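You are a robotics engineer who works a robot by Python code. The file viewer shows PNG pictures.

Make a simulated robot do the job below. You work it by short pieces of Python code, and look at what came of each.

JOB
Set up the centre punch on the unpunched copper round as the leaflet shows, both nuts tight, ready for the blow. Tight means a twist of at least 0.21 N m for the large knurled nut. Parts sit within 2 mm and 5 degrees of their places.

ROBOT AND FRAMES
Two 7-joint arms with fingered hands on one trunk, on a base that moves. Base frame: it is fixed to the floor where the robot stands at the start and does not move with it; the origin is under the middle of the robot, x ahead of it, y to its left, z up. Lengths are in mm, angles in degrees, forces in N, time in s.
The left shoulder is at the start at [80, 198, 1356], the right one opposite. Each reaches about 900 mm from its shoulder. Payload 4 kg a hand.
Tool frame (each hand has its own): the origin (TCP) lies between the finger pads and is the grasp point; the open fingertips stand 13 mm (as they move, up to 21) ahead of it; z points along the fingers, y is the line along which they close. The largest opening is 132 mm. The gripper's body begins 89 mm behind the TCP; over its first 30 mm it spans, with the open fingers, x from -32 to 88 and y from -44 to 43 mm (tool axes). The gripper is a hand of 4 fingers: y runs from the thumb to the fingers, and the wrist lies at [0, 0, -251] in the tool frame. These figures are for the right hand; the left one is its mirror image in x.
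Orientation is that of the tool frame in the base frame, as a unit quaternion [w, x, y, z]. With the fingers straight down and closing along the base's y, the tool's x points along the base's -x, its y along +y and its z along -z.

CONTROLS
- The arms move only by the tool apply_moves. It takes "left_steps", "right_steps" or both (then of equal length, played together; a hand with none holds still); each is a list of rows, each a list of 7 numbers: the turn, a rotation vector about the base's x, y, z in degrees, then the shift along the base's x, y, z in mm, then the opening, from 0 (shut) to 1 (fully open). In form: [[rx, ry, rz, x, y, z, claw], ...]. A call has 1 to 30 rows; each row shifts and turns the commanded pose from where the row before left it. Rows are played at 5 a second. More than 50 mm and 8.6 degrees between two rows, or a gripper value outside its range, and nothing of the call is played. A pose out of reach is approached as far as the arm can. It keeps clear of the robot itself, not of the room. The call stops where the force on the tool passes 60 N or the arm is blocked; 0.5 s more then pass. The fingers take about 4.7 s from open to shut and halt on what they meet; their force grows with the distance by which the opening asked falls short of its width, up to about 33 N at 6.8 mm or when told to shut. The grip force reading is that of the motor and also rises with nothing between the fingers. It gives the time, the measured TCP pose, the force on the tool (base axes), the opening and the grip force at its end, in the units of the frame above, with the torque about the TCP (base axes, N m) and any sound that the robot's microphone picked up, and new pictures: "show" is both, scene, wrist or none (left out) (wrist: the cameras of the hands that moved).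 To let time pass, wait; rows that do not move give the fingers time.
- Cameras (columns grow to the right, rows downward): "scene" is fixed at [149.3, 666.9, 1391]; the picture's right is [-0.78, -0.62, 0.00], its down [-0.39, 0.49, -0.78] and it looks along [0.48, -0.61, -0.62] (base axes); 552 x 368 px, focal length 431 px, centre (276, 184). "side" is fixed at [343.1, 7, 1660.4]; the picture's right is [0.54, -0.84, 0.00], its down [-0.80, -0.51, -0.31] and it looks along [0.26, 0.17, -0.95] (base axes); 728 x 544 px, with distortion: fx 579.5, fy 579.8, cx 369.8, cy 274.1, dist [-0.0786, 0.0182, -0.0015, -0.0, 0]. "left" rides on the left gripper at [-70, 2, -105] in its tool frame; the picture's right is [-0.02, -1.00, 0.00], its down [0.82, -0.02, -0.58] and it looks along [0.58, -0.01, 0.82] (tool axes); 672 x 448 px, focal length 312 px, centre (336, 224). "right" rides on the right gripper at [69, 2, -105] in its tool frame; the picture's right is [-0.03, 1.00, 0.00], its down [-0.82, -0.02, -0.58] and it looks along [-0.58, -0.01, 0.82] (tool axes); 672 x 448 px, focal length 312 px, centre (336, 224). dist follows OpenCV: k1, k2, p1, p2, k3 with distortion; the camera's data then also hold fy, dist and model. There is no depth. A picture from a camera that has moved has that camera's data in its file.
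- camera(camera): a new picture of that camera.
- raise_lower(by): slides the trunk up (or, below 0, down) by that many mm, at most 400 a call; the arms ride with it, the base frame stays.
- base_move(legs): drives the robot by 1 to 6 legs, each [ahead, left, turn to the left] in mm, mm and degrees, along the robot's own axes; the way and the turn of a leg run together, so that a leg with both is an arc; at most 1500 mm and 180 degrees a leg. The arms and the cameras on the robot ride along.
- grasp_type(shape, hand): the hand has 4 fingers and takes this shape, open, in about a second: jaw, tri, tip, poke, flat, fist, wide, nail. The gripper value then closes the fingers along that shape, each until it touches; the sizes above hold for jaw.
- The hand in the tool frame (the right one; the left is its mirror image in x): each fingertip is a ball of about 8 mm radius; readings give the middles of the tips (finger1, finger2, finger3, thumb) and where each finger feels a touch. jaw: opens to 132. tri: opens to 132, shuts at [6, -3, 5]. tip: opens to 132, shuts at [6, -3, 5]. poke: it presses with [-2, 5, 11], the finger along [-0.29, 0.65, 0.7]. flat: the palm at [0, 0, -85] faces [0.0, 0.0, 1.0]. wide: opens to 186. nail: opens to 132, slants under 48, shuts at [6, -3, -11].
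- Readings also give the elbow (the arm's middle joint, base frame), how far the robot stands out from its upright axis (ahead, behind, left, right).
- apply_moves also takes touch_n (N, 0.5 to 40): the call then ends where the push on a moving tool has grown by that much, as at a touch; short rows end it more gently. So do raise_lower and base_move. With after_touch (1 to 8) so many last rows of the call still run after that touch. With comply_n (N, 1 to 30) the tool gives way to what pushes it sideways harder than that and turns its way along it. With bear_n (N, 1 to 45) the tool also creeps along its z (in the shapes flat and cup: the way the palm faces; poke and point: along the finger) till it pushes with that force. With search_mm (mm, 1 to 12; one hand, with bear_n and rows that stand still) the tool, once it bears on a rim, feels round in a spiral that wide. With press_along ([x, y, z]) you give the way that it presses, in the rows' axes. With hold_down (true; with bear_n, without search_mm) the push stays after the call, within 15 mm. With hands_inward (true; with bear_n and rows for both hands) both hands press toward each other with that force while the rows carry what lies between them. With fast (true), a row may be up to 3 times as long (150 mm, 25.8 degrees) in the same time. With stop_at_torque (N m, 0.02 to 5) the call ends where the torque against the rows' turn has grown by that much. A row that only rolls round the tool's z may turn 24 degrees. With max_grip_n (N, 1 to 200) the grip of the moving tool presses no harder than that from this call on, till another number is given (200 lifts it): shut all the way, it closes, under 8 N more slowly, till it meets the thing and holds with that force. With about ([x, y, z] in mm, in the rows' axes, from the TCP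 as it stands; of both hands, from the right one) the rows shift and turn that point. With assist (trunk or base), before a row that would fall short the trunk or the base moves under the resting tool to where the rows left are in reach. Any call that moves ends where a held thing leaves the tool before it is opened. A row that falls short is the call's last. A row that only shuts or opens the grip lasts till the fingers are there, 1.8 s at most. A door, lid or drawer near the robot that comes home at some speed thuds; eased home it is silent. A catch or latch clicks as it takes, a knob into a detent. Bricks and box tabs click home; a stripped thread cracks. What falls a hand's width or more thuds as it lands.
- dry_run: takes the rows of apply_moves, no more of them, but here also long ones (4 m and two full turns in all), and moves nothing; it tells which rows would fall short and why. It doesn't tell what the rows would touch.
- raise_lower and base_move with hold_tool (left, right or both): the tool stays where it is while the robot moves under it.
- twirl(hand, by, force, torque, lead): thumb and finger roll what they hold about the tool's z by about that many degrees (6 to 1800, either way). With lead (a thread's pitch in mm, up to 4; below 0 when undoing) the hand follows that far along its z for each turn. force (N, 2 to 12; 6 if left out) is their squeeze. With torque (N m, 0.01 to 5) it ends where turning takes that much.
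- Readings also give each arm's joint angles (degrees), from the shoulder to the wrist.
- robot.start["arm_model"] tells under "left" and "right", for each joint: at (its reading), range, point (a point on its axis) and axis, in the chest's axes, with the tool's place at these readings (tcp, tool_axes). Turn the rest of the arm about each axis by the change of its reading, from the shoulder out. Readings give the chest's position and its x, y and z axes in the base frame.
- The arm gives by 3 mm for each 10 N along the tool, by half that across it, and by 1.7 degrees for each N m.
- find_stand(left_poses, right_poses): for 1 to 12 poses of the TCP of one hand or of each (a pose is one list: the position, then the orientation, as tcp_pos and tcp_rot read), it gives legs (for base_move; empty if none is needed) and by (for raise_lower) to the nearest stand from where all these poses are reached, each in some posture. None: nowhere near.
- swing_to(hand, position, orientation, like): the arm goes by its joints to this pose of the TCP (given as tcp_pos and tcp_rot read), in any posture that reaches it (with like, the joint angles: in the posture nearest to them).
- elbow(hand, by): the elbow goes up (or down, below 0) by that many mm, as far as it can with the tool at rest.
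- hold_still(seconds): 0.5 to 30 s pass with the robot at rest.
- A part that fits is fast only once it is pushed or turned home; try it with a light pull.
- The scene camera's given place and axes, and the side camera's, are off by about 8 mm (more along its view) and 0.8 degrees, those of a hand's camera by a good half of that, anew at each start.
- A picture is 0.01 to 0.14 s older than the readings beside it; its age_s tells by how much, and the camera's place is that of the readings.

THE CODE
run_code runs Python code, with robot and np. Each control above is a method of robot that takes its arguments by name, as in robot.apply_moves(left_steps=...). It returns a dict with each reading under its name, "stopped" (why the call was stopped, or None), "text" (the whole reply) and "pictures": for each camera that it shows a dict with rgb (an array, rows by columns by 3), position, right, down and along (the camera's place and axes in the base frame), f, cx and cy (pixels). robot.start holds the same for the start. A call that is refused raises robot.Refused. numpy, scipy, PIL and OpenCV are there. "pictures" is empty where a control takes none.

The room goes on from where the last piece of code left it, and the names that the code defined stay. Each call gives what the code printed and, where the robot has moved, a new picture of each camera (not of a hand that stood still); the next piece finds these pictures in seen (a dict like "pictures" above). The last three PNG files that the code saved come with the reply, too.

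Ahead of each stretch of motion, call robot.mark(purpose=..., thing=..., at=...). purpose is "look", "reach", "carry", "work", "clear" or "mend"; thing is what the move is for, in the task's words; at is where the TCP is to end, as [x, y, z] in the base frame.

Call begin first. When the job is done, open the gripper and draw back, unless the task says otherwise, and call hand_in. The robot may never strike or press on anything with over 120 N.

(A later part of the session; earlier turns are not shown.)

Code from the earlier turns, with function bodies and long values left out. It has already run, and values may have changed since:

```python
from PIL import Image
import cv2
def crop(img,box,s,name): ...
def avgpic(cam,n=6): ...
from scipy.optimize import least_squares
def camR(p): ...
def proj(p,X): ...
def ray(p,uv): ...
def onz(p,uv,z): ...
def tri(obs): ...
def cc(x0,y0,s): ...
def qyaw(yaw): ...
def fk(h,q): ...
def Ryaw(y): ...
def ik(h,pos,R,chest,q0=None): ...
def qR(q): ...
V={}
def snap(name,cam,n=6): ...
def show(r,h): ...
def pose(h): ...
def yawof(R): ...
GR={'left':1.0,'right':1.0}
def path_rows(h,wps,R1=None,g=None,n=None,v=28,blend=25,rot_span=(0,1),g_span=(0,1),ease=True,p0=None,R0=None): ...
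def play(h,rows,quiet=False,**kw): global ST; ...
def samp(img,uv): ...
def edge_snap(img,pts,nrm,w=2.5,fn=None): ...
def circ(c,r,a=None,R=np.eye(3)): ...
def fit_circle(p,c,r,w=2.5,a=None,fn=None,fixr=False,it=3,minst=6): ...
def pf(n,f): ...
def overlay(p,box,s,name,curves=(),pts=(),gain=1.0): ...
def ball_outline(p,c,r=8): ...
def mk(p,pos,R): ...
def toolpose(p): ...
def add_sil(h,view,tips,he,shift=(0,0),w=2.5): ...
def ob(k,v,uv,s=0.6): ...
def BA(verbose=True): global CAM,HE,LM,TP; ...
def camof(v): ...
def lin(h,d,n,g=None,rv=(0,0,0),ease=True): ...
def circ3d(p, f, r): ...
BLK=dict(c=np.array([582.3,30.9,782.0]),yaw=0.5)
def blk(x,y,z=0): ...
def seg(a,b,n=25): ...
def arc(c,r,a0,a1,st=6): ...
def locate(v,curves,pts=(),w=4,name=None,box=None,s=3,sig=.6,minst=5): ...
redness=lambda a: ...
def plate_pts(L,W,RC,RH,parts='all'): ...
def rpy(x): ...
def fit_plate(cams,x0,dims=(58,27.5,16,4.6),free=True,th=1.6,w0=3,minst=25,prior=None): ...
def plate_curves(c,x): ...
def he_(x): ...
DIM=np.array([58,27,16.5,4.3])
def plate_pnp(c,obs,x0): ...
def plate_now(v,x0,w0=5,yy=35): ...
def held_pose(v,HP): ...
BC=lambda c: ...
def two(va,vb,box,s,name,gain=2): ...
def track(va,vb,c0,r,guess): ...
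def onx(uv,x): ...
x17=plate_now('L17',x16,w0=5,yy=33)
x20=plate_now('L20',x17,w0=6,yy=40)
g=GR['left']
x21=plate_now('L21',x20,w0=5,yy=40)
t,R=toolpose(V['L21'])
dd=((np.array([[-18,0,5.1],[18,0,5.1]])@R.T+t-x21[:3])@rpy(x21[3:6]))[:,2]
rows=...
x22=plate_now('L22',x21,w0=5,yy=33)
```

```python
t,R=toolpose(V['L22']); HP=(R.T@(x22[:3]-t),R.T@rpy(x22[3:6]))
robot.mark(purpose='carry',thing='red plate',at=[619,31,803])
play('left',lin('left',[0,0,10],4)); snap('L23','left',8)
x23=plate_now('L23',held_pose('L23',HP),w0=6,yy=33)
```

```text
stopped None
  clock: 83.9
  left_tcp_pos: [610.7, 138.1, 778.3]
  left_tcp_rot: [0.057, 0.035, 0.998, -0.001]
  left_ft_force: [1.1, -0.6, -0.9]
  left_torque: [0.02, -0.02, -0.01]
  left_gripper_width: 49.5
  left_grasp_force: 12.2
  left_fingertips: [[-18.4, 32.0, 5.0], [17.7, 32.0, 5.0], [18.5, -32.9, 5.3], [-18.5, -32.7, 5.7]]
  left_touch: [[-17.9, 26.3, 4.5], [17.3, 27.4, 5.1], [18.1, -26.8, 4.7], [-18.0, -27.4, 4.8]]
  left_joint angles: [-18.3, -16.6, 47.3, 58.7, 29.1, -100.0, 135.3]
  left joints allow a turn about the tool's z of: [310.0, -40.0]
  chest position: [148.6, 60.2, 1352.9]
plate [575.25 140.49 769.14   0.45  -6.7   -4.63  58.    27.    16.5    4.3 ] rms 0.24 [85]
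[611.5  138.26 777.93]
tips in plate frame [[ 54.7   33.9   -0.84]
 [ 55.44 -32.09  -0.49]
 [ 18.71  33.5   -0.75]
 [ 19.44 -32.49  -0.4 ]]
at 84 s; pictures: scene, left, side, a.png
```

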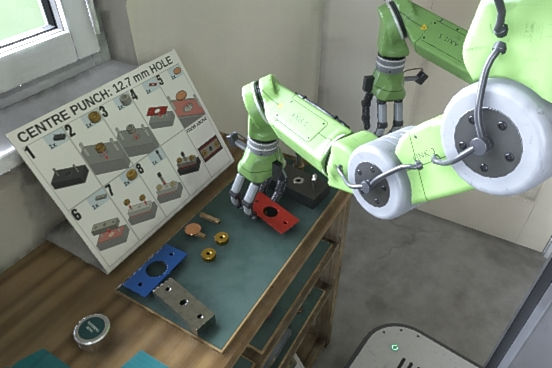

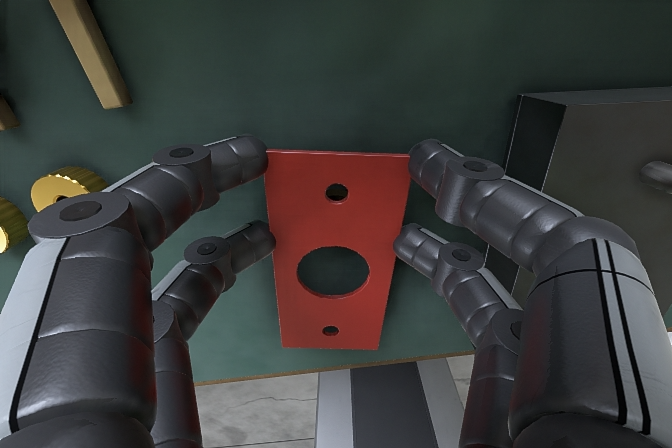

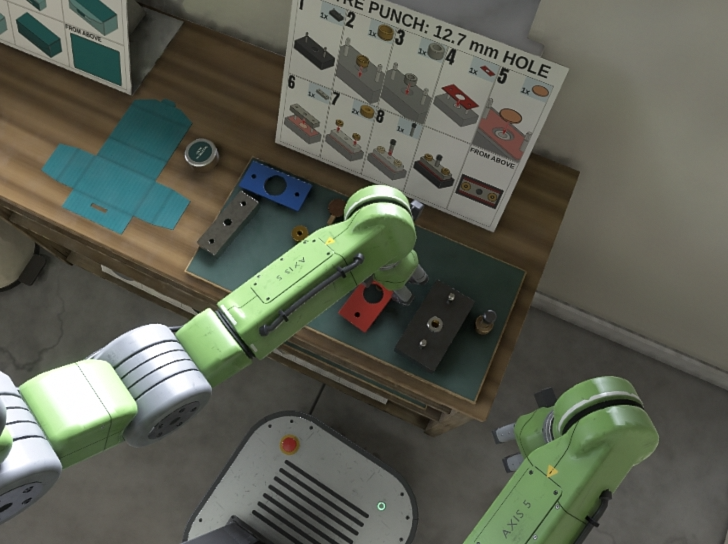

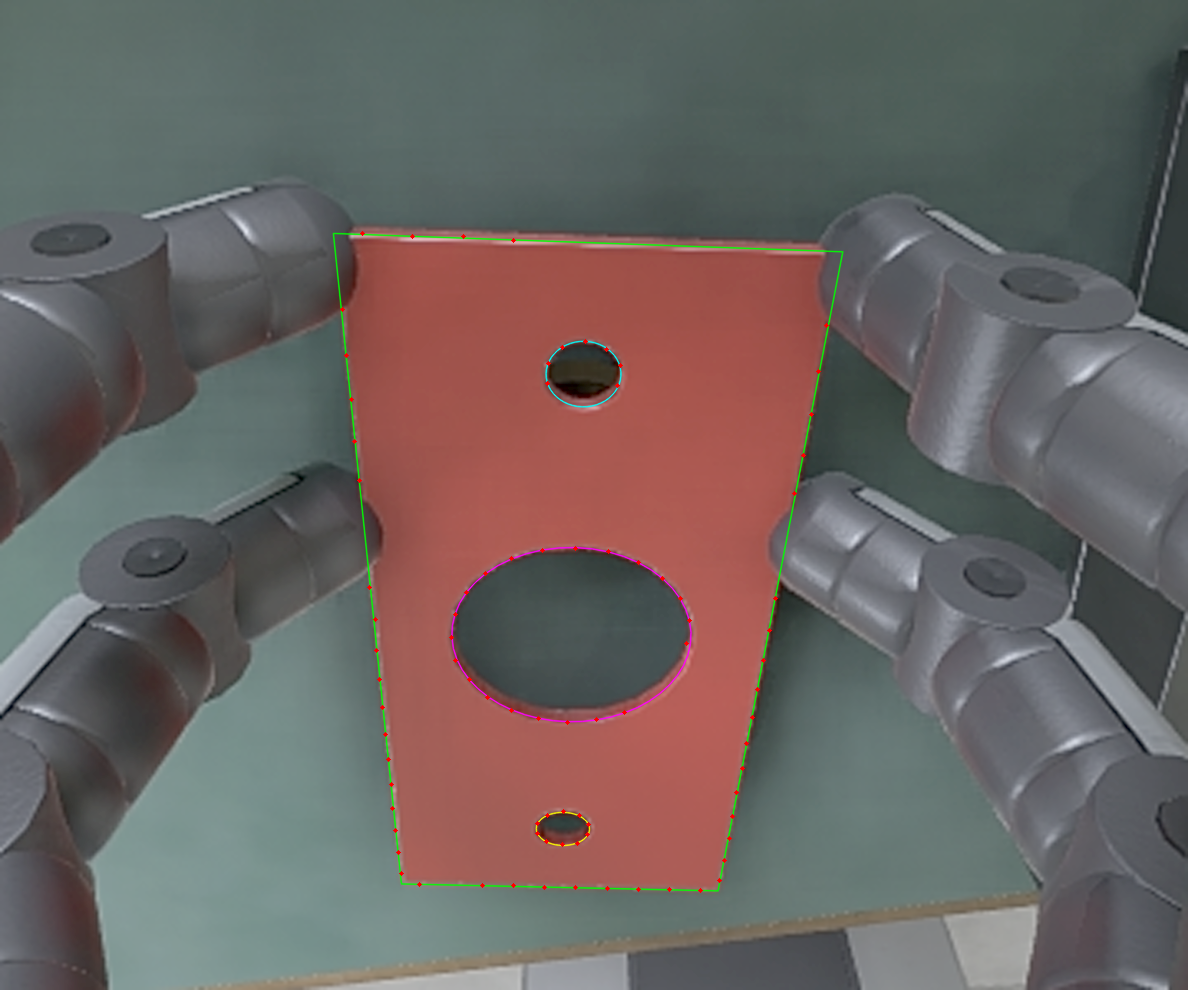

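```python
t,R=toolpose(V['L23']); HP=(R.T@(x23[:3]-t),R.T@rpy(x23[3:6])); print(HP[0])
Rg=rpy([0,0,.35])@HP[1].T; tgt=np.array([582.5,30.7,827])-Rg@HP[0]; print(tgt)
rows=path_rows('left',[t+[0,0,66],tgt+[0,0,12],tgt],Rg,n=16,rot_span=(.1,.8),p0=t,R0=R,blend=25)
play('left',rows); snap('L24','left',8); snap('R19','right',8)
c=camof('L24'); x24,E=fit_plate([c],held_pose('L24',HP),DIM,free=False,th=0,w0=4)
t,R=toolpose(V['L24']); print(R.T@(x24[:3]-t))
overlay(c,(200,60,480,370),3.7,'a.png',BC(c),gain=1.6)
overlay(V['R19'],(280,270,480,448),6,'b.png',gain=1.6)
```

```text
[37.08 -0.3   4.57]
[619.58  31.66 831.48]
stopped None
  clock: 87.5
  left_tcp_pos: [618.5, 30.9, 830.4]
  left_tcp_rot: [-0.001, -0.006, 1.0, -0.002]
  left_ft_force: [-0.4, -0.1, 0.2]
  left_torque: [-0.01, -0.02, 0.01]
  left_gripper_width: 49.5
  left_grasp_force: 12.4
  left_fingertips: [[-18.4, 32.0, 5.0], [17.7, 32.0, 5.0], [18.5, -32.9, 5.3], [-18.5, -32.7, 5.7]]
  left_touch: [[-17.8, 26.0, 5.7], [19.2, 27.0, 3.9], [18.1, -27.0, 4.6], [-17.3, -27.6, 4.5]]
  left_joint angles: [-29.8, -2.6, 52.2, 43.4, 37.8, -113.9, 158.1]
  left joints allow a turn about the tool's z of: [340.0, -10.0]
  chest position: [149.9, 59.3, 1350.4]
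plate [582.45  29.89 825.95   0.19  -0.3    0.13  58.    27.    16.5    4.3 ] rms 0.36 [65]
[36.74 -0.24  4.18]
at 88 s; pictures: scene, left, side, a.png, b.png
```

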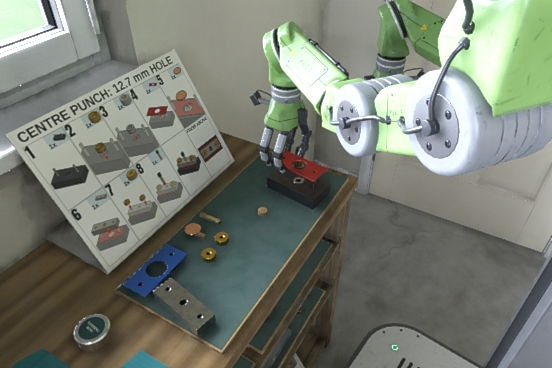

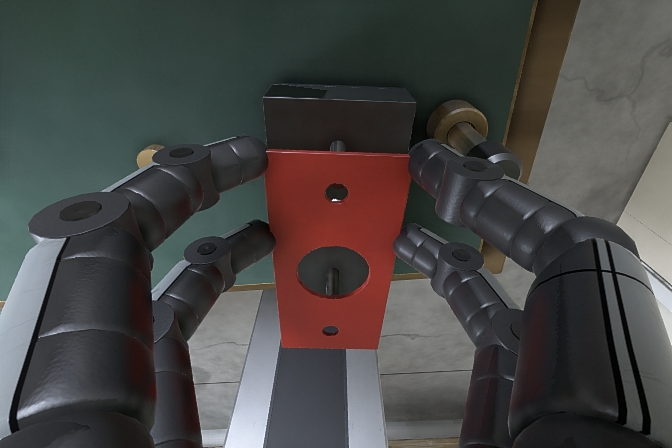

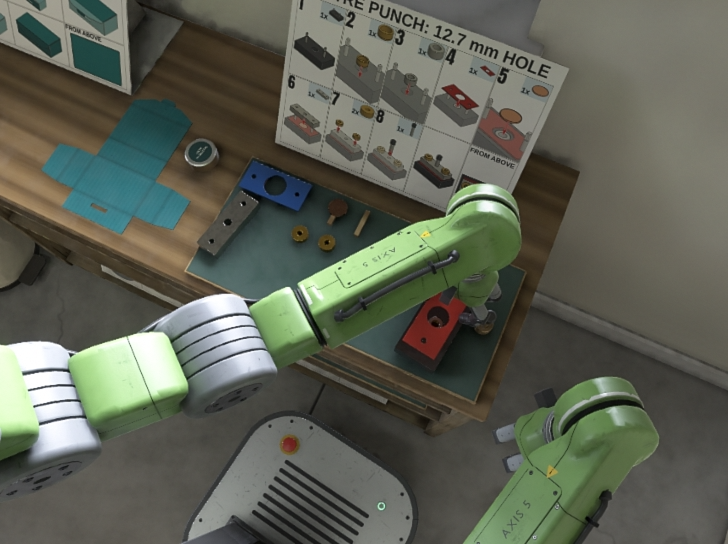

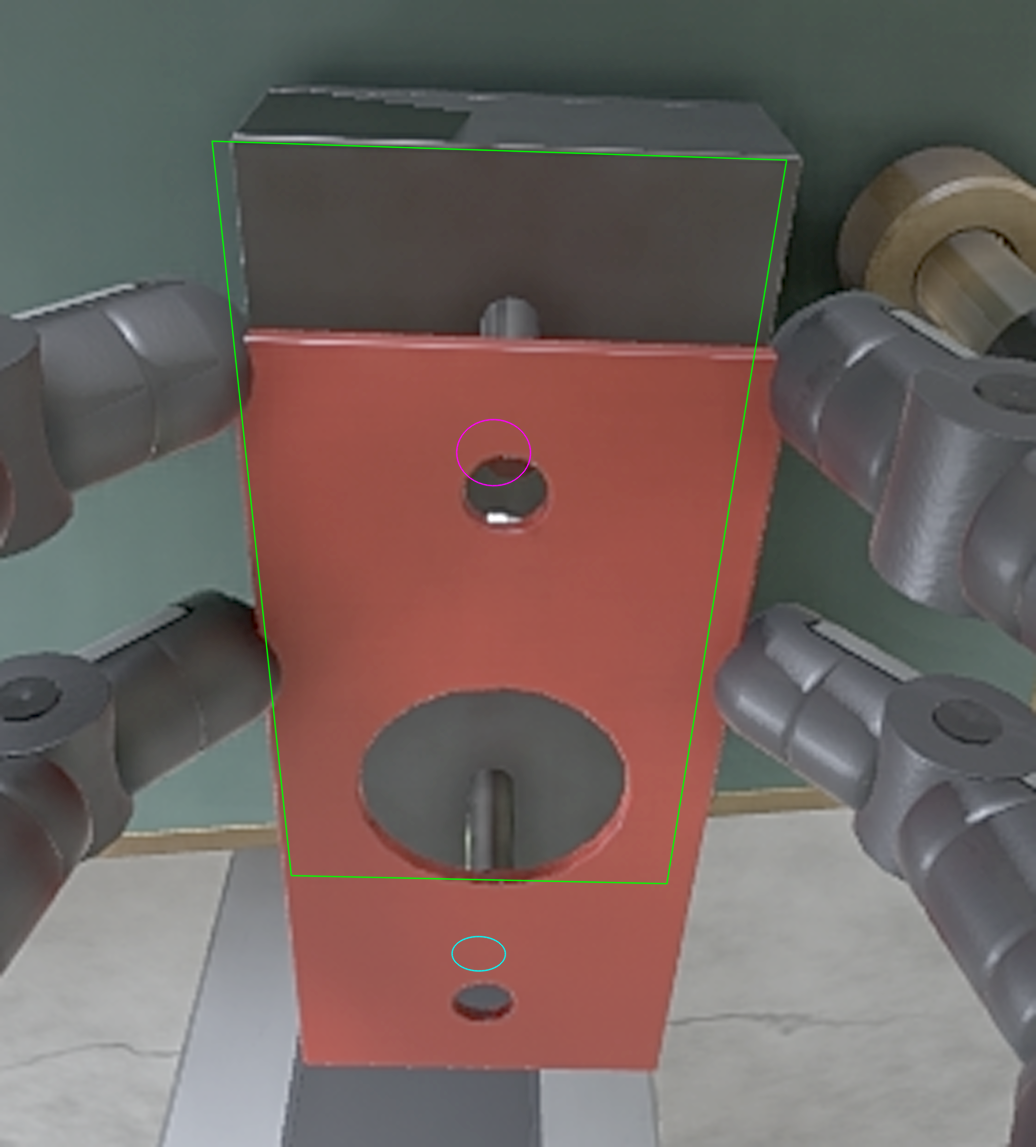

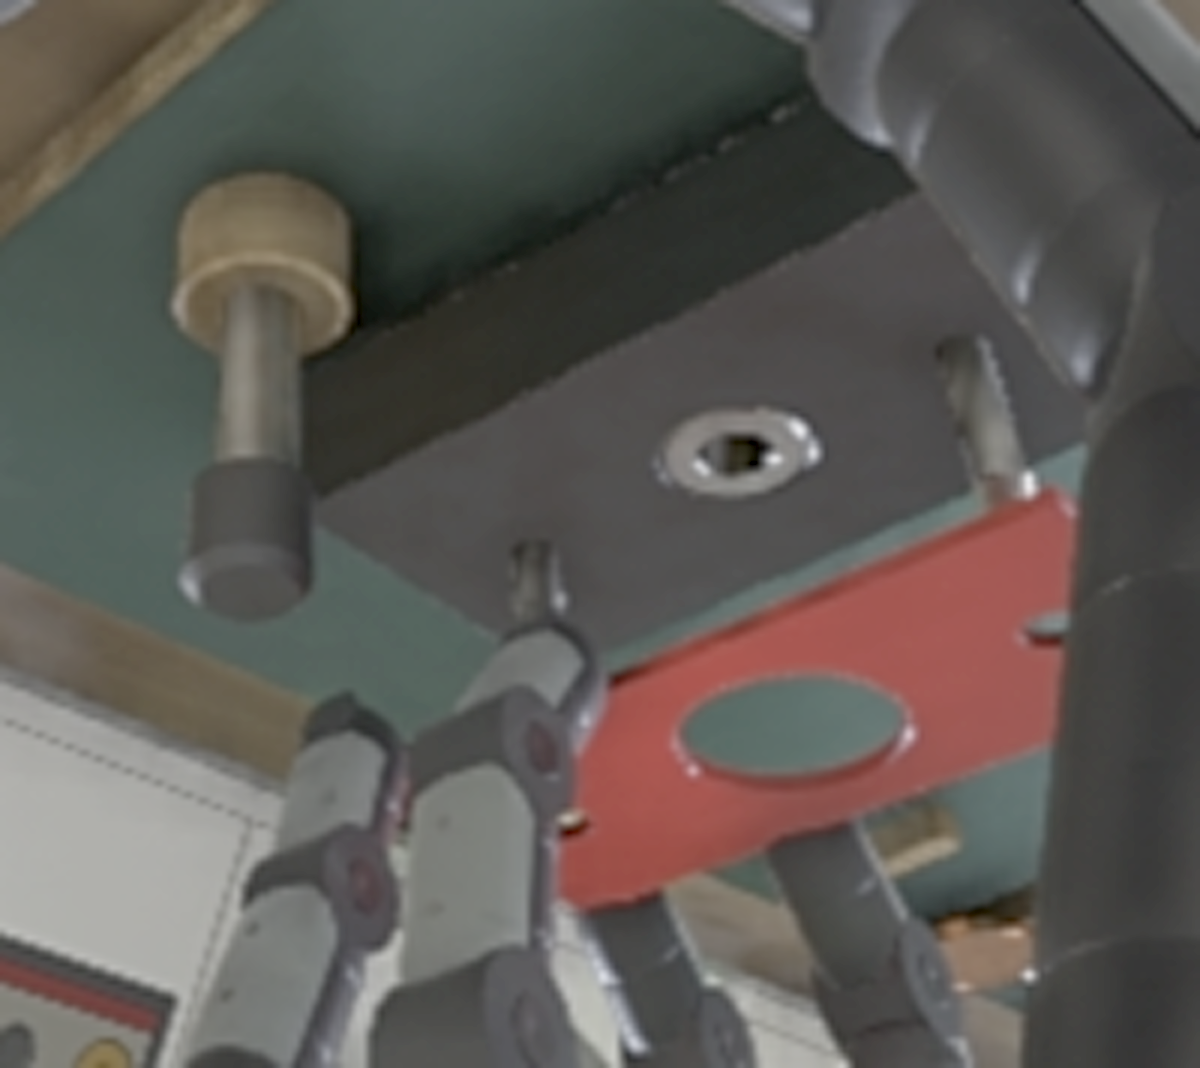

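```python
OFF={'left':np.array([0.,1.8,0.]),'right':np.zeros(3)}
_tp=toolpose
def toolpose(p):
    t,R=_tp(p); return t+OFF[p['cam']],R
def stud_sil(c,sx,z0,z1,r=4.0,n=8):
    b=blk(sx,0); d=(b-c['position'])[:2]; d/=np.linalg.norm(d); s=np.array([-d[1],d[0],0])*r
    return [seg(b+s+[0,0,z0],b+s+[0,0,z1],n),seg(b-s+[0,0,z0],b-s+[0,0,z1],n)]
overlay(V['L24'],(315,130,360,210),12,'a.png',gain=1.8)
overlay(V['L24'],(310,260,355,345),12,'b.png',gain=1.8)
overlay(V['L24'],(255,78,425,160),8,'c.png',gain=1.8)
```

```text
at 88 s; pictures: a.png, b.png, c.png
```

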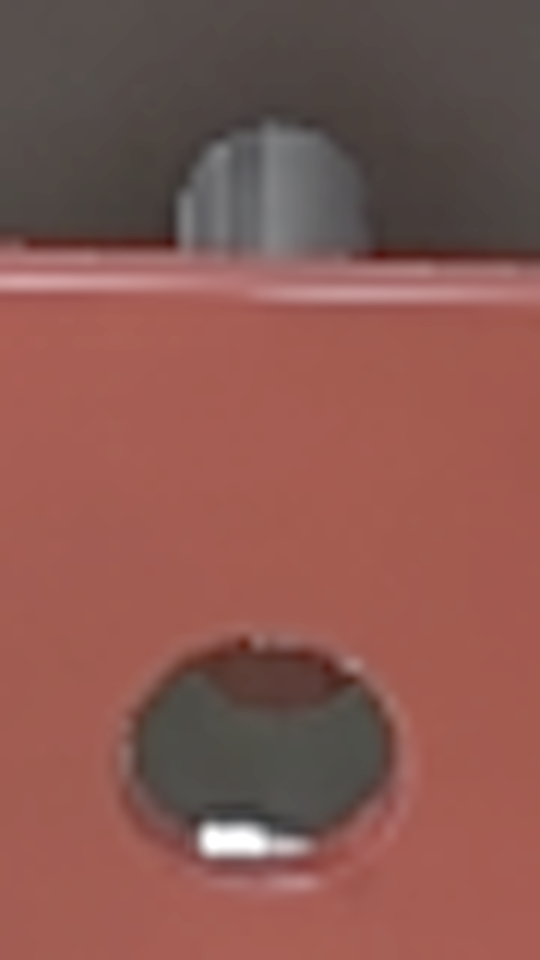

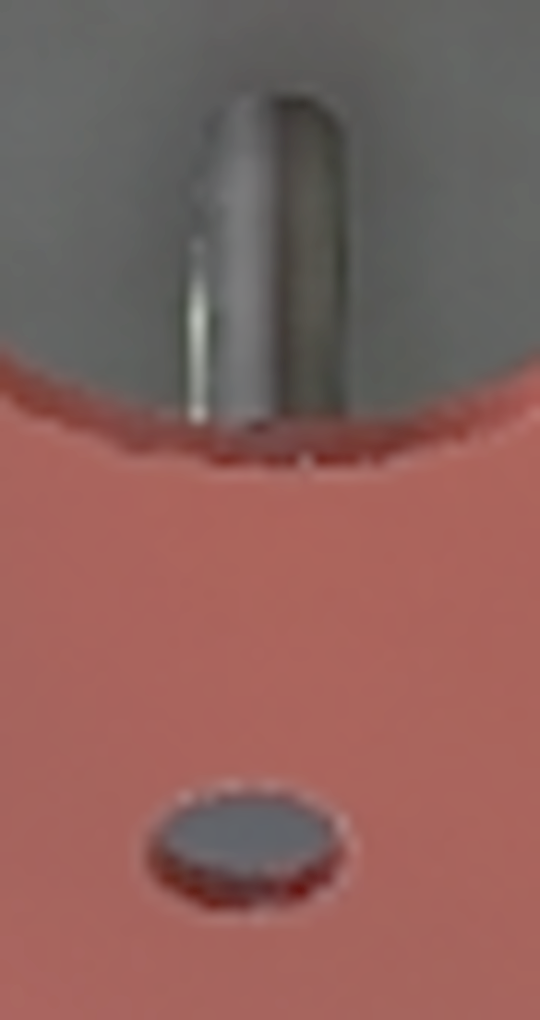

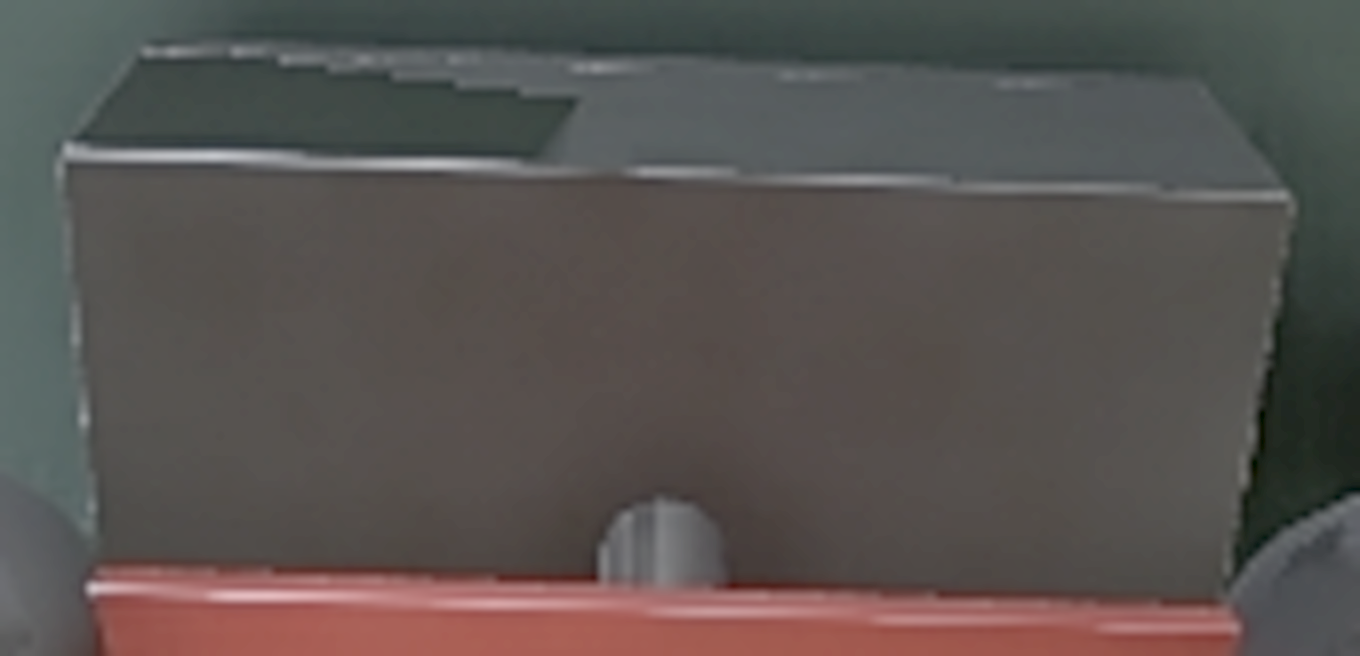

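```python
A_=cc(315,130,12);B_=cc(310,260,12);C_=cc(255,78,8);D_=cc(200,60,3.7)
c=camof('L24')
def rigid_fit(c,obs,x0,level=True):
    P=np.array([o[0] for o in obs],float);U=np.array([o[1] for o in obs])
    s=least_squares(lambda x:np.r_[(proj(c,P@rpy(x[3:]).T+x[:3])-U).ravel()/.3,x[3:5]/(.2 if level else 50)],x0); print(s.x,'res',s.fun[:-2]*.3); return s.x
xb=rigid_fit(c,[([65,35,-.2],C_(60,155)),([65,-35,-.2],C_(1296,200)),([46,0,0],A_(276,121)),([-38,0,0],B_(279,92))],np.r_[BLK['c'],0,0,.4])
xp=rigid_fit(c,[([42,0,0],A_(262,764)),([-42,0,0],B_(249,849)),([-58,27,0],D_(302,1066)),([-58,-27,0],D_(658,1070)),([57.8,0,0],C_(657,610))],x24[:6],level=False)
for sx in(42,-42): print(sx,xb[:3]+rpy(xb[3:])@[sx,0,35]-(xp[:3]+rpy(xp[3:])@[sx,0,-3]))
print('far stud top rim',onz(c,A_(272,710),xb[2]+35)-(xb[:3]+rpy(xb[3:])@[42,0,35]))
o,d=ray(c,B_(266,400)); print('near stud axis',o+d*(xb[0]-42-o[0])/d[0],xb[:3]+rpy(xb[3:])@[-42,0,0])
print('hole dia',np.linalg.norm(onz(c,A_(130,750),xp[2]-1.5)-onz(c,A_(397,755),xp[2]-1.5)),'stud dia',np.linalg.norm(onz(c,A_(178,240),xb[2]+3)-onz(c,A_(372,243),xb[2]+3)))
```

```text
[582.46  30.82 780.94  -0.03  -0.06   0.3 ] res [ 0.01 -0.32 -0.3  -0.28  0.34  0.66 -0.04 -0.01]
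[582.22  31.73 825.67   0.59  -0.26   0.34] res [-0.7   0.02 -0.04  0.26  0.24 -0.08 -0.07 -0.1   0.57 -0.08]
42 [ 0.18 -0.95 -6.88]
-42 [ 0.18 -0.89 -6.58]
far stud top rim [-3.65  0.14 -0.05]
near stud axis [540.46  30.98 799.09] [540.46  30.6  780.89]
hole dia 8.531766298263038 stud dia 7.874723237545743
at 88 s; pictures: none, as the robot has not moved
```

```python
XB24,XP24=xb,xp; t24,R24=toolpose(V['L24']); HP=(R24.T@(xp[:3]-t24),R24.T@rpy(xp[3:]))
g=GR['left']
play('left',[[0,0,0,.1,-.45,-2.6,g],[0,0,0,.05,-.3,-2.4,g]],quiet=True); snap('L25','left',8)
def retrack(va,vb,obs,r=7):
    out=[]
    for P,uv in obs:
        ca=camof(va);cb=camof(vb); X=XB24[:3]+rpy(XB24[3:])@np.array(P,float); gs=proj(cb,X)[0]-proj(ca,X)[0]
        u,m=track(va,vb,uv,r,gs); out.append((P,u)); print(P,u-uv,round(m,3))
    return out
BO=[([65,35,-.2],C_(60,155)),([65,-35,-.2],C_(1296,200)),([-38,0,0],B_(279,92))]
def plate_vs_studs(v):
    c=camof(v); o=retrack('L24',v,BO)
    xb=rigid_fit(c,o,XB24); xp=held_pose(v,HP)
    print('plate shift',track('L24',v,B_(249,849),9,(0,0))[0]-B_(249,849),track('L24',v,D_(302,1066),9,(0,0))[0]-D_(302,1066))
    for sx in(42,-42): print(sx,xb[:3]+rpy(xb[3:])@[sx,0,35]-(xp[:3]+rpy(xp[3:])@[sx,0,-3]))
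plate_vs_studs('L24'); plate_vs_studs('L25')
overlay(V['L25'],(315,130,360,210),12,'a.png',gain=1.8)
overlay(V['L25'],(310,260,355,345),12,'b.png',gain=1.8)
```

```text
[65, 35, -0.2] [0. 0.] 1.0
[65, -35, -0.2] [0. 0.] 1.0
[-38, 0, 0] [0. 0.] 1.0
[582.39  30.77 781.04   0.    -0.12   0.28] res [ 0.1  -0.08 -0.12 -0.02  0.03  0.14]
plate shift [0. 0.] [0. 0.]
42 [ 0.08 -1.03 -6.74]
-42 [ 0.08 -0.95 -6.53]
[65, 35, -0.2] [-6.75  5.25] 0.907
[65, -35, -0.2] [-3.  5.] 0.896
[-38, 0, 0] [-5.  6.] 0.788
[582.1   32.62 779.96   0.13  -0.19  -0.06] res [-0.03 -0.65 -0.4   0.5   0.61  0.23]
plate shift [0. 0.] [-1.   -0.75]
42 [-1.12  1.24 -2.13]
-42 [-1.12  1.74 -2.04]
at 88 s; pictures: scene, left, side, a.png, b.png
```

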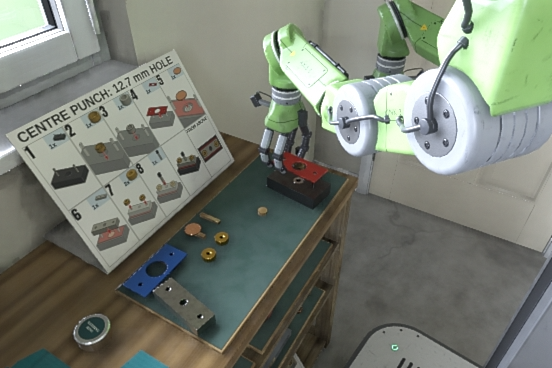

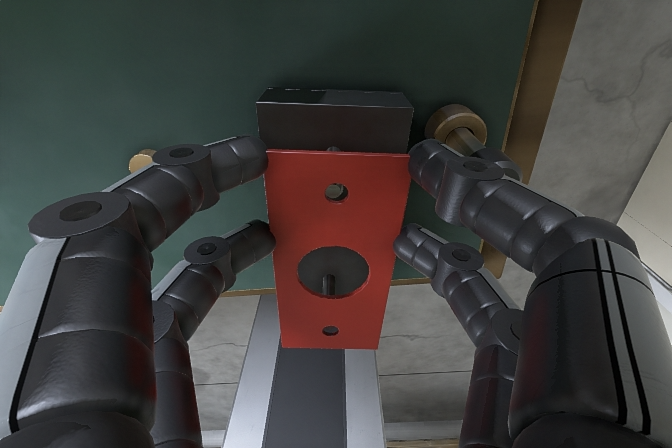

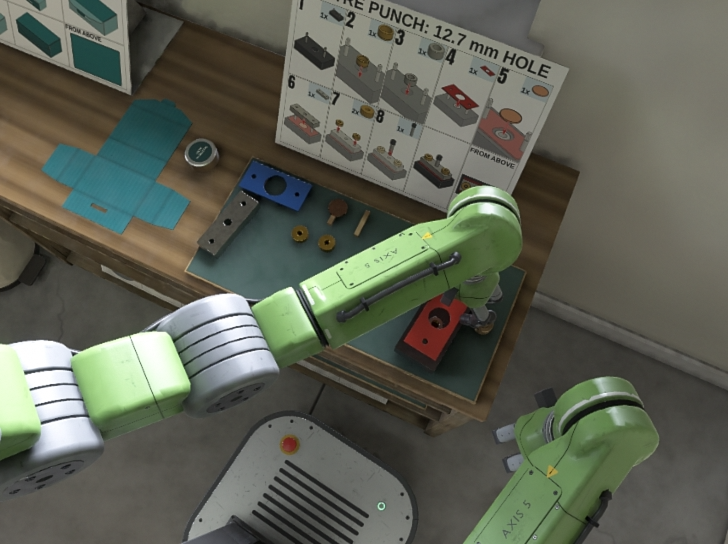

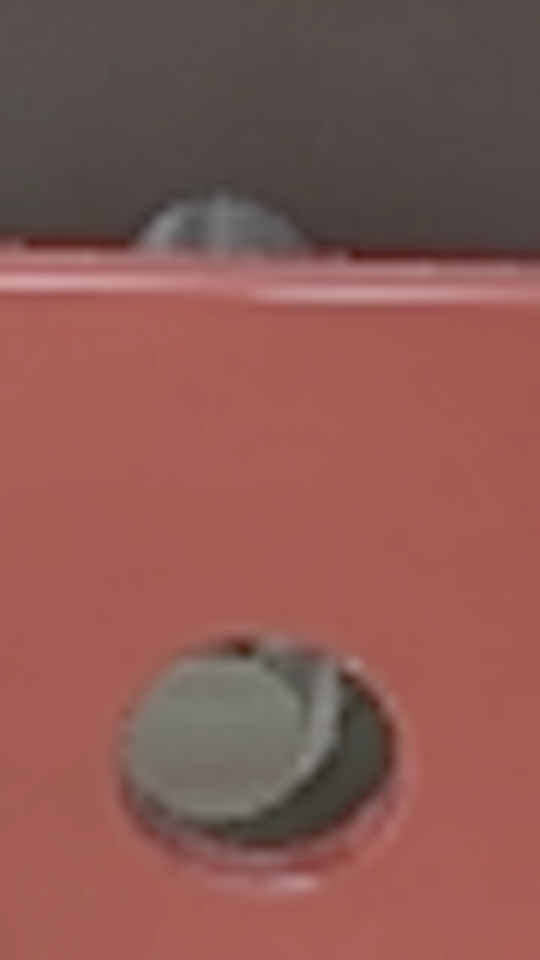

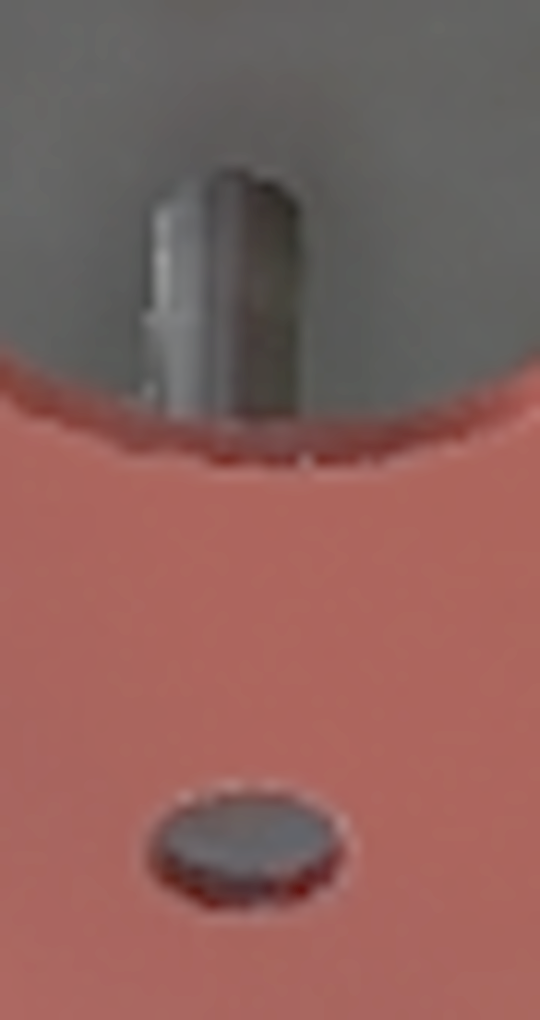

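```python
play('left',[[0,0,-.1,-.6,.75,-.4,g],[0,0,0,-.45,.6,-.3,g],[0,0,0,0,0,0,g]]); snap('L26','left',8)
plate_vs_studs('L26')
overlay(V['L26'],(315,130,360,210),12,'a.png',gain=1.8)
overlay(V['L26'],(310,260,355,345),12,'b.png',gain=1.8)
```

```text
stopped None
  clock: 88.9
  left_tcp_pos: [618.7, 31.6, 823.3]
  left_tcp_rot: [-0.001, -0.006, 1.0, -0.002]
  left_ft_force: [-0.3, -1.4, -0.1]
  left_torque: [0.01, 0.0, 0.03]
  left_gripper_width: 49.5
  left_grasp_force: 11.9
  left_fingertips: [[-18.4, 32.0, 5.0], [17.7, 32.0, 5.0], [18.5, -32.9, 5.3], [-18.5, -32.7, 5.7]]
  left_touch: [[-18.4, 25.9, 4.6], [17.7, 27.6, 5.4], [18.6, -27.0, 5.7], [-17.3, -28.0, 4.8]]
  left_joint angles: [-29.8, -2.1, 51.2, 43.1, 37.1, -112.6, 157.4]
  left joints allow a turn about the tool's z of: [330.0, -20.0]
  chest position: [149.9, 59.3, 1350.3]
[65, 35, -0.2] [-3.    4.25] 0.915
[65, -35, -0.2] [2. 4.] 0.961
[-38, 0, 0] [-1.25  6.5 ] 0.759
[581.77  31.83 779.88   0.08  -0.15   0.14] res [-0.01 -0.42 -0.27  0.31  0.39  0.17]
plate shift [0.   0.25] [-0.25 -0.25]
42 [-0.35 -0.76 -1.11]
-42 [-0.35 -0.5  -0.98]
at 89 s; pictures: scene, side, a.png, b.png
```

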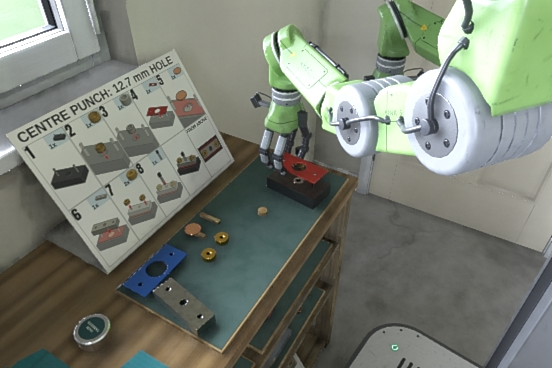

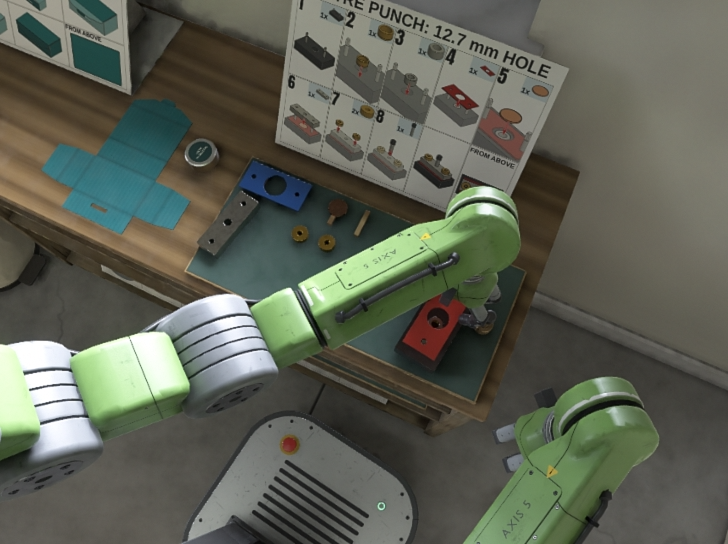

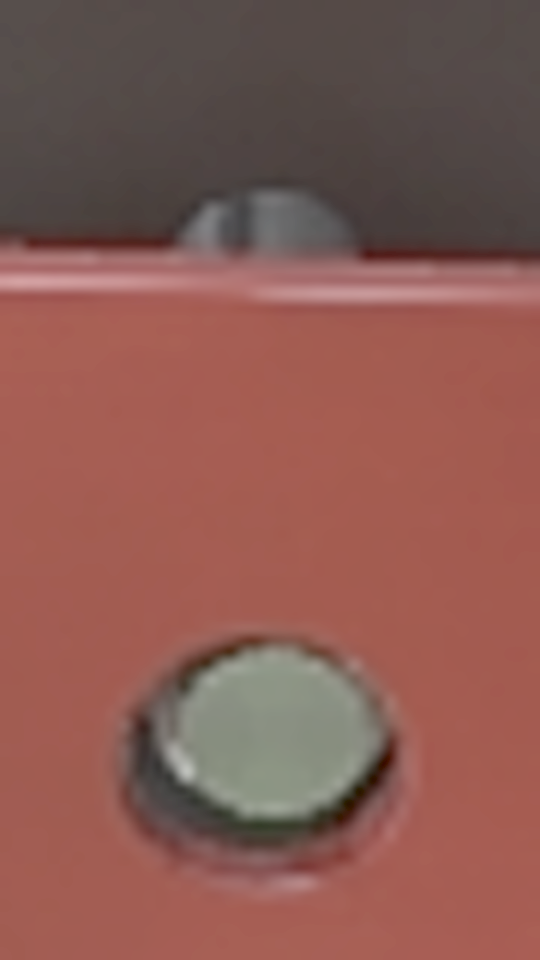

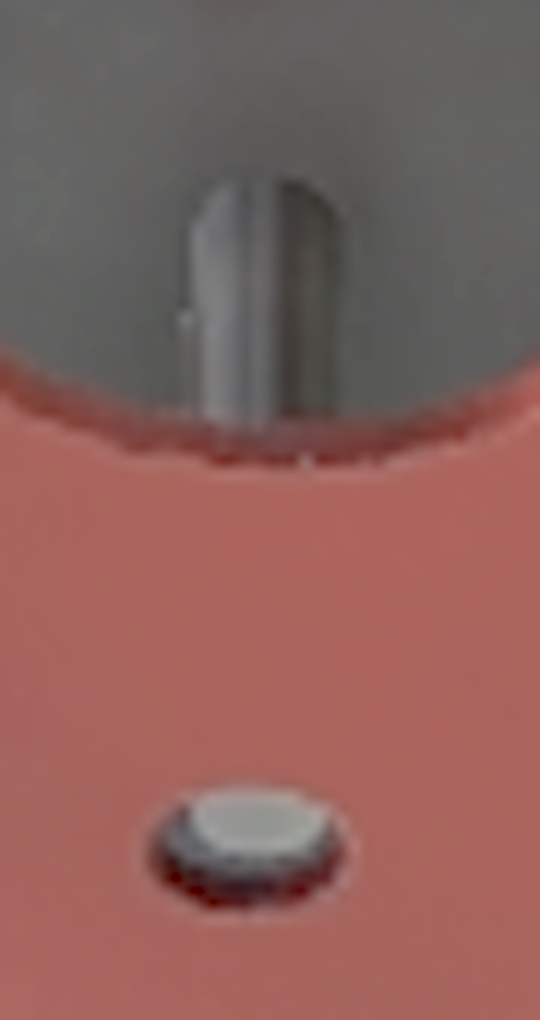

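```python
rows=[[0,0,0,-.2,-.25,-.8,g]]+[[0,0,0,0,0,-1,g]]*5
play('left',rows,touch_n=1.5); snap('L27','left',8)
plate_vs_studs('L27')
overlay(V['L27'],(250,130,430,360),5,'a.png',gain=1.5)
snap('R19','right',8);overlay(V['R19'],(280,290,480,448),6,'b.png',gain=1.6)
```

```text
stopped stopped in row 3 (left hand): the force on the tool changed by as much as was asked; the commanded pose now lies on the row's line, as far along as the tool got
  clock: 90.1
  left_tcp_pos: [618.7, 30.5, 823.6]
  left_tcp_rot: [-0.001, -0.006, 1.0, -0.002]
  left_ft_force: [0.9, 0.9, 0.3]
  left_torque: [-0.01, -0.05, 0.02]
  left_gripper_width: 49.4
  left_grasp_force: 11.9
  left_fingertips: [[-18.4, 32.0, 5.0], [17.7, 32.0, 5.0], [18.5, -32.9, 5.3], [-18.5, -32.7, 5.7]]
  left_touch: [[-18.2, 25.8, 5.5], [18.1, 26.6, 5.1], [17.4, -27.3, 5.3], [-18.2, -27.6, 4.9]]
  left_joint angles: [-30.0, -2.2, 51.2, 43.1, 37.0, -112.4, 157.4]
  left joints allow a turn about the tool's z of: [330.0, -20.0]
  chest position: [150.2, 59.4, 1350.3]
  stopped in row 3 (left hand): the force on the tool changed by as much as was asked; the commanded pose now lies on the row's line, as far along as the tool got
[65, 35, -0.2] [-4.5  3. ] 0.935
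[65, -35, -0.2] [2. 3.] 0.978
[-38, 0, 0] [0.25 7.75] 0.827
[581.95  30.63 780.78  -0.07   0.03   0.6 ] res [ 0.09  0.32  0.14 -0.3  -0.33 -0.03]
plate shift [-0.25  0.5 ] [-0.25 -0.75]
42 [ 0.54 -0.51  0.27]
-42 [ 0.54 -0.9   0.72]
at 90 s; pictures: scene, side, a.png, b.png
```

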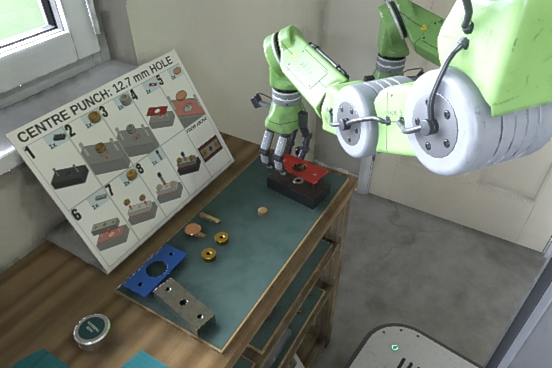

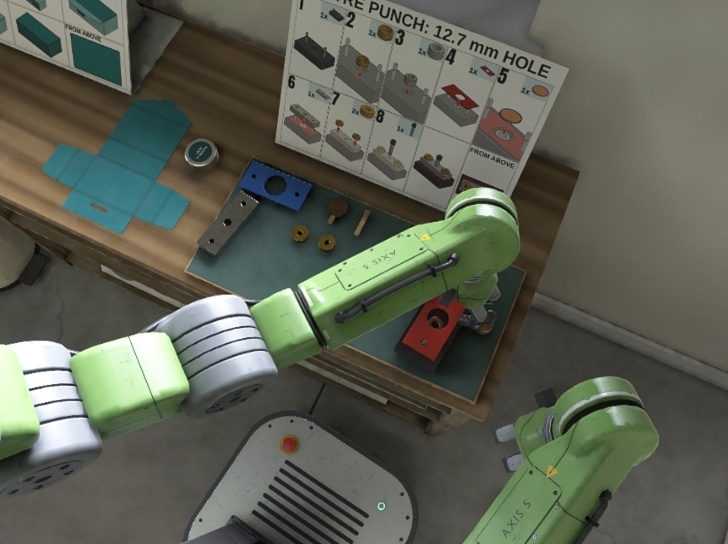

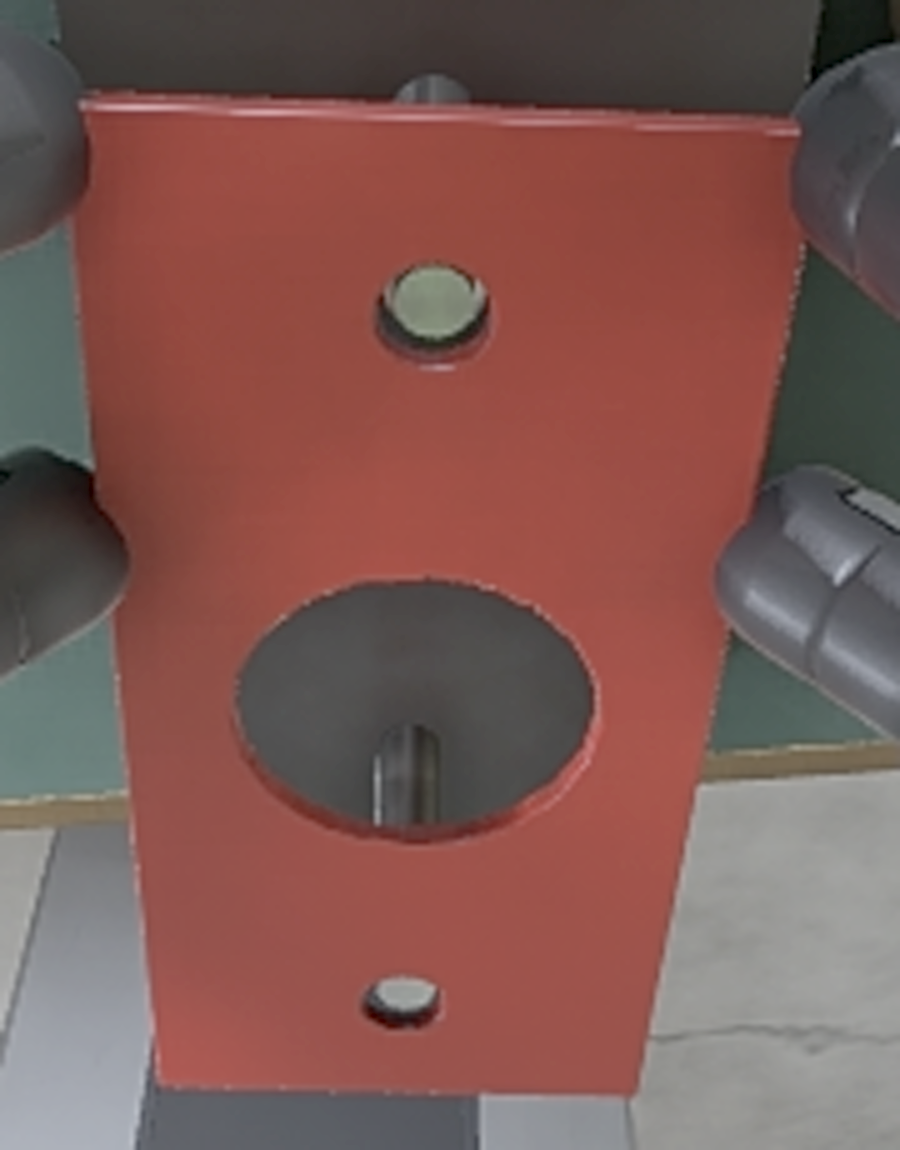

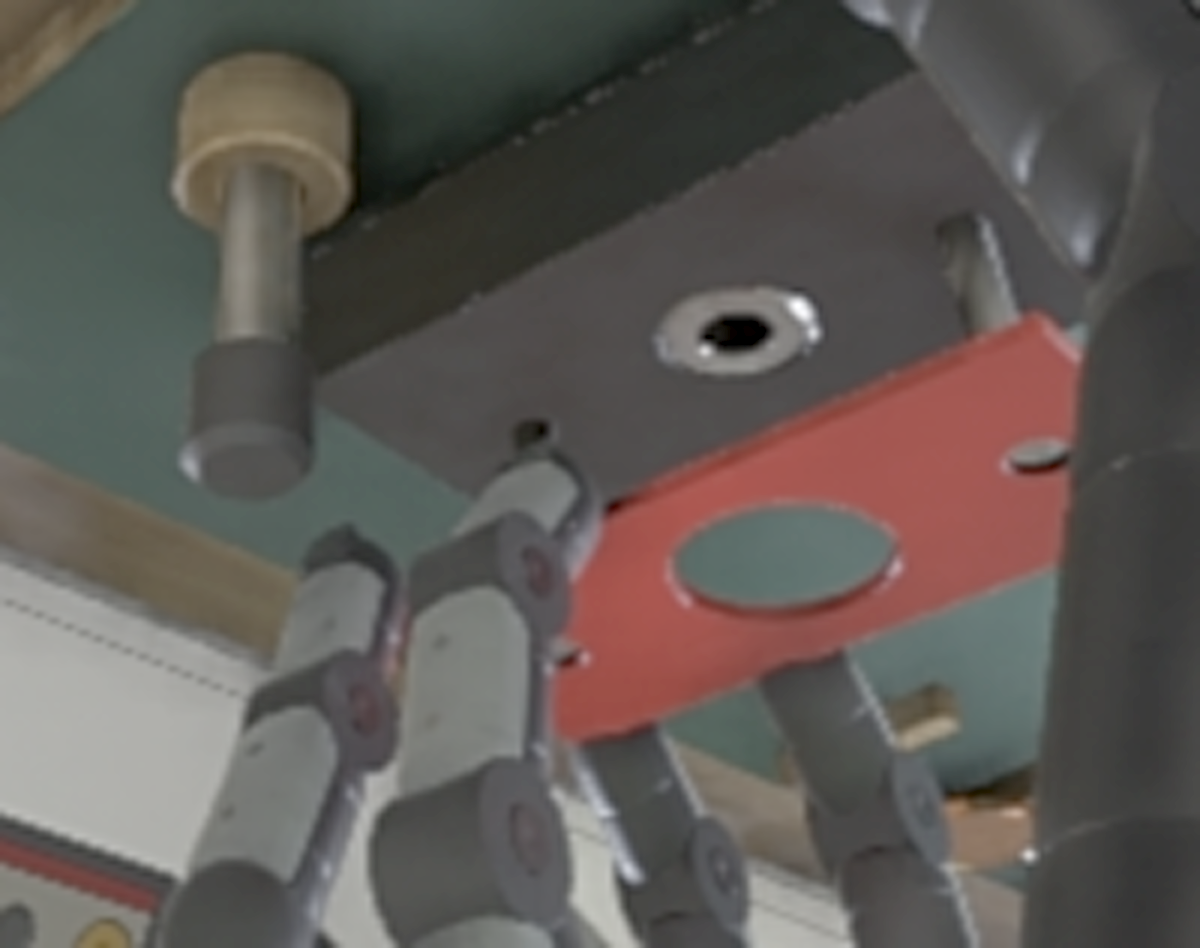

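```python
rows=[[0,0,0,.5,-.2,0,g],[0,0,0,0,0,-.5,g]]+[[0,0,0,0,0,-1,g]]*5
play('left',rows,touch_n=1.8); snap('L28','left',8)
plate_vs_studs('L28')
def holes(v):
    a=np.hstack([V[v]['rgb'][170:215,315:360],V[v]['rgb'][308:353,308:353]]); Image.fromarray((255*(cv2.resize(a,None,fx=12,fy=12,interpolation=cv2.INTER_CUBIC)/255.)**(1/1.6)).astype(np.uint8)).save('a.png')
holes('L28')
```

```text
stopped None
  clock: 91.8
  left_tcp_pos: [618.5, 30.1, 818.6]
  left_tcp_rot: [-0.001, -0.006, 1.0, -0.002]
  left_ft_force: [0.6, 0.0, -0.3]
  left_torque: [0.02, 0.0, 0.01]
  left_gripper_width: 49.4
  left_grasp_force: 11.3
  left_fingertips: [[-18.4, 32.0, 5.0], [17.7, 32.0, 5.0], [18.5, -32.9, 5.3], [-18.5, -32.7, 5.7]]
  left_touch: [[-18.1, 26.3, 4.4], [17.9, 27.2, 4.8], [18.2, -27.3, 4.0], [-17.8, -28.0, 4.9]]
  left_joint angles: [-29.9, -1.7, 50.3, 42.8, 36.5, -111.4, 156.8]
  left joints allow a turn about the tool's z of: [330.0, -20.0]
  chest position: [149.8, 59.2, 1350.3]
[65, 35, -0.2] [-6.25  6.75] 0.945
[65, -35, -0.2] [5. 7.] 0.976
[-38, 0, 0] [-0.5  13.25] 0.871
[581.65  30.45 781.19  -0.    -0.09   0.34] res [ 0.07 -0.02 -0.06 -0.04 -0.01  0.09]
plate shift [ 4.   -7.25] [ 0.   -0.25]
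42 [ 0.07 -0.66  5.03]
-42 [ 0.07 -0.68  5.21]
at 92 s; pictures: scene, left, side, a.png
```

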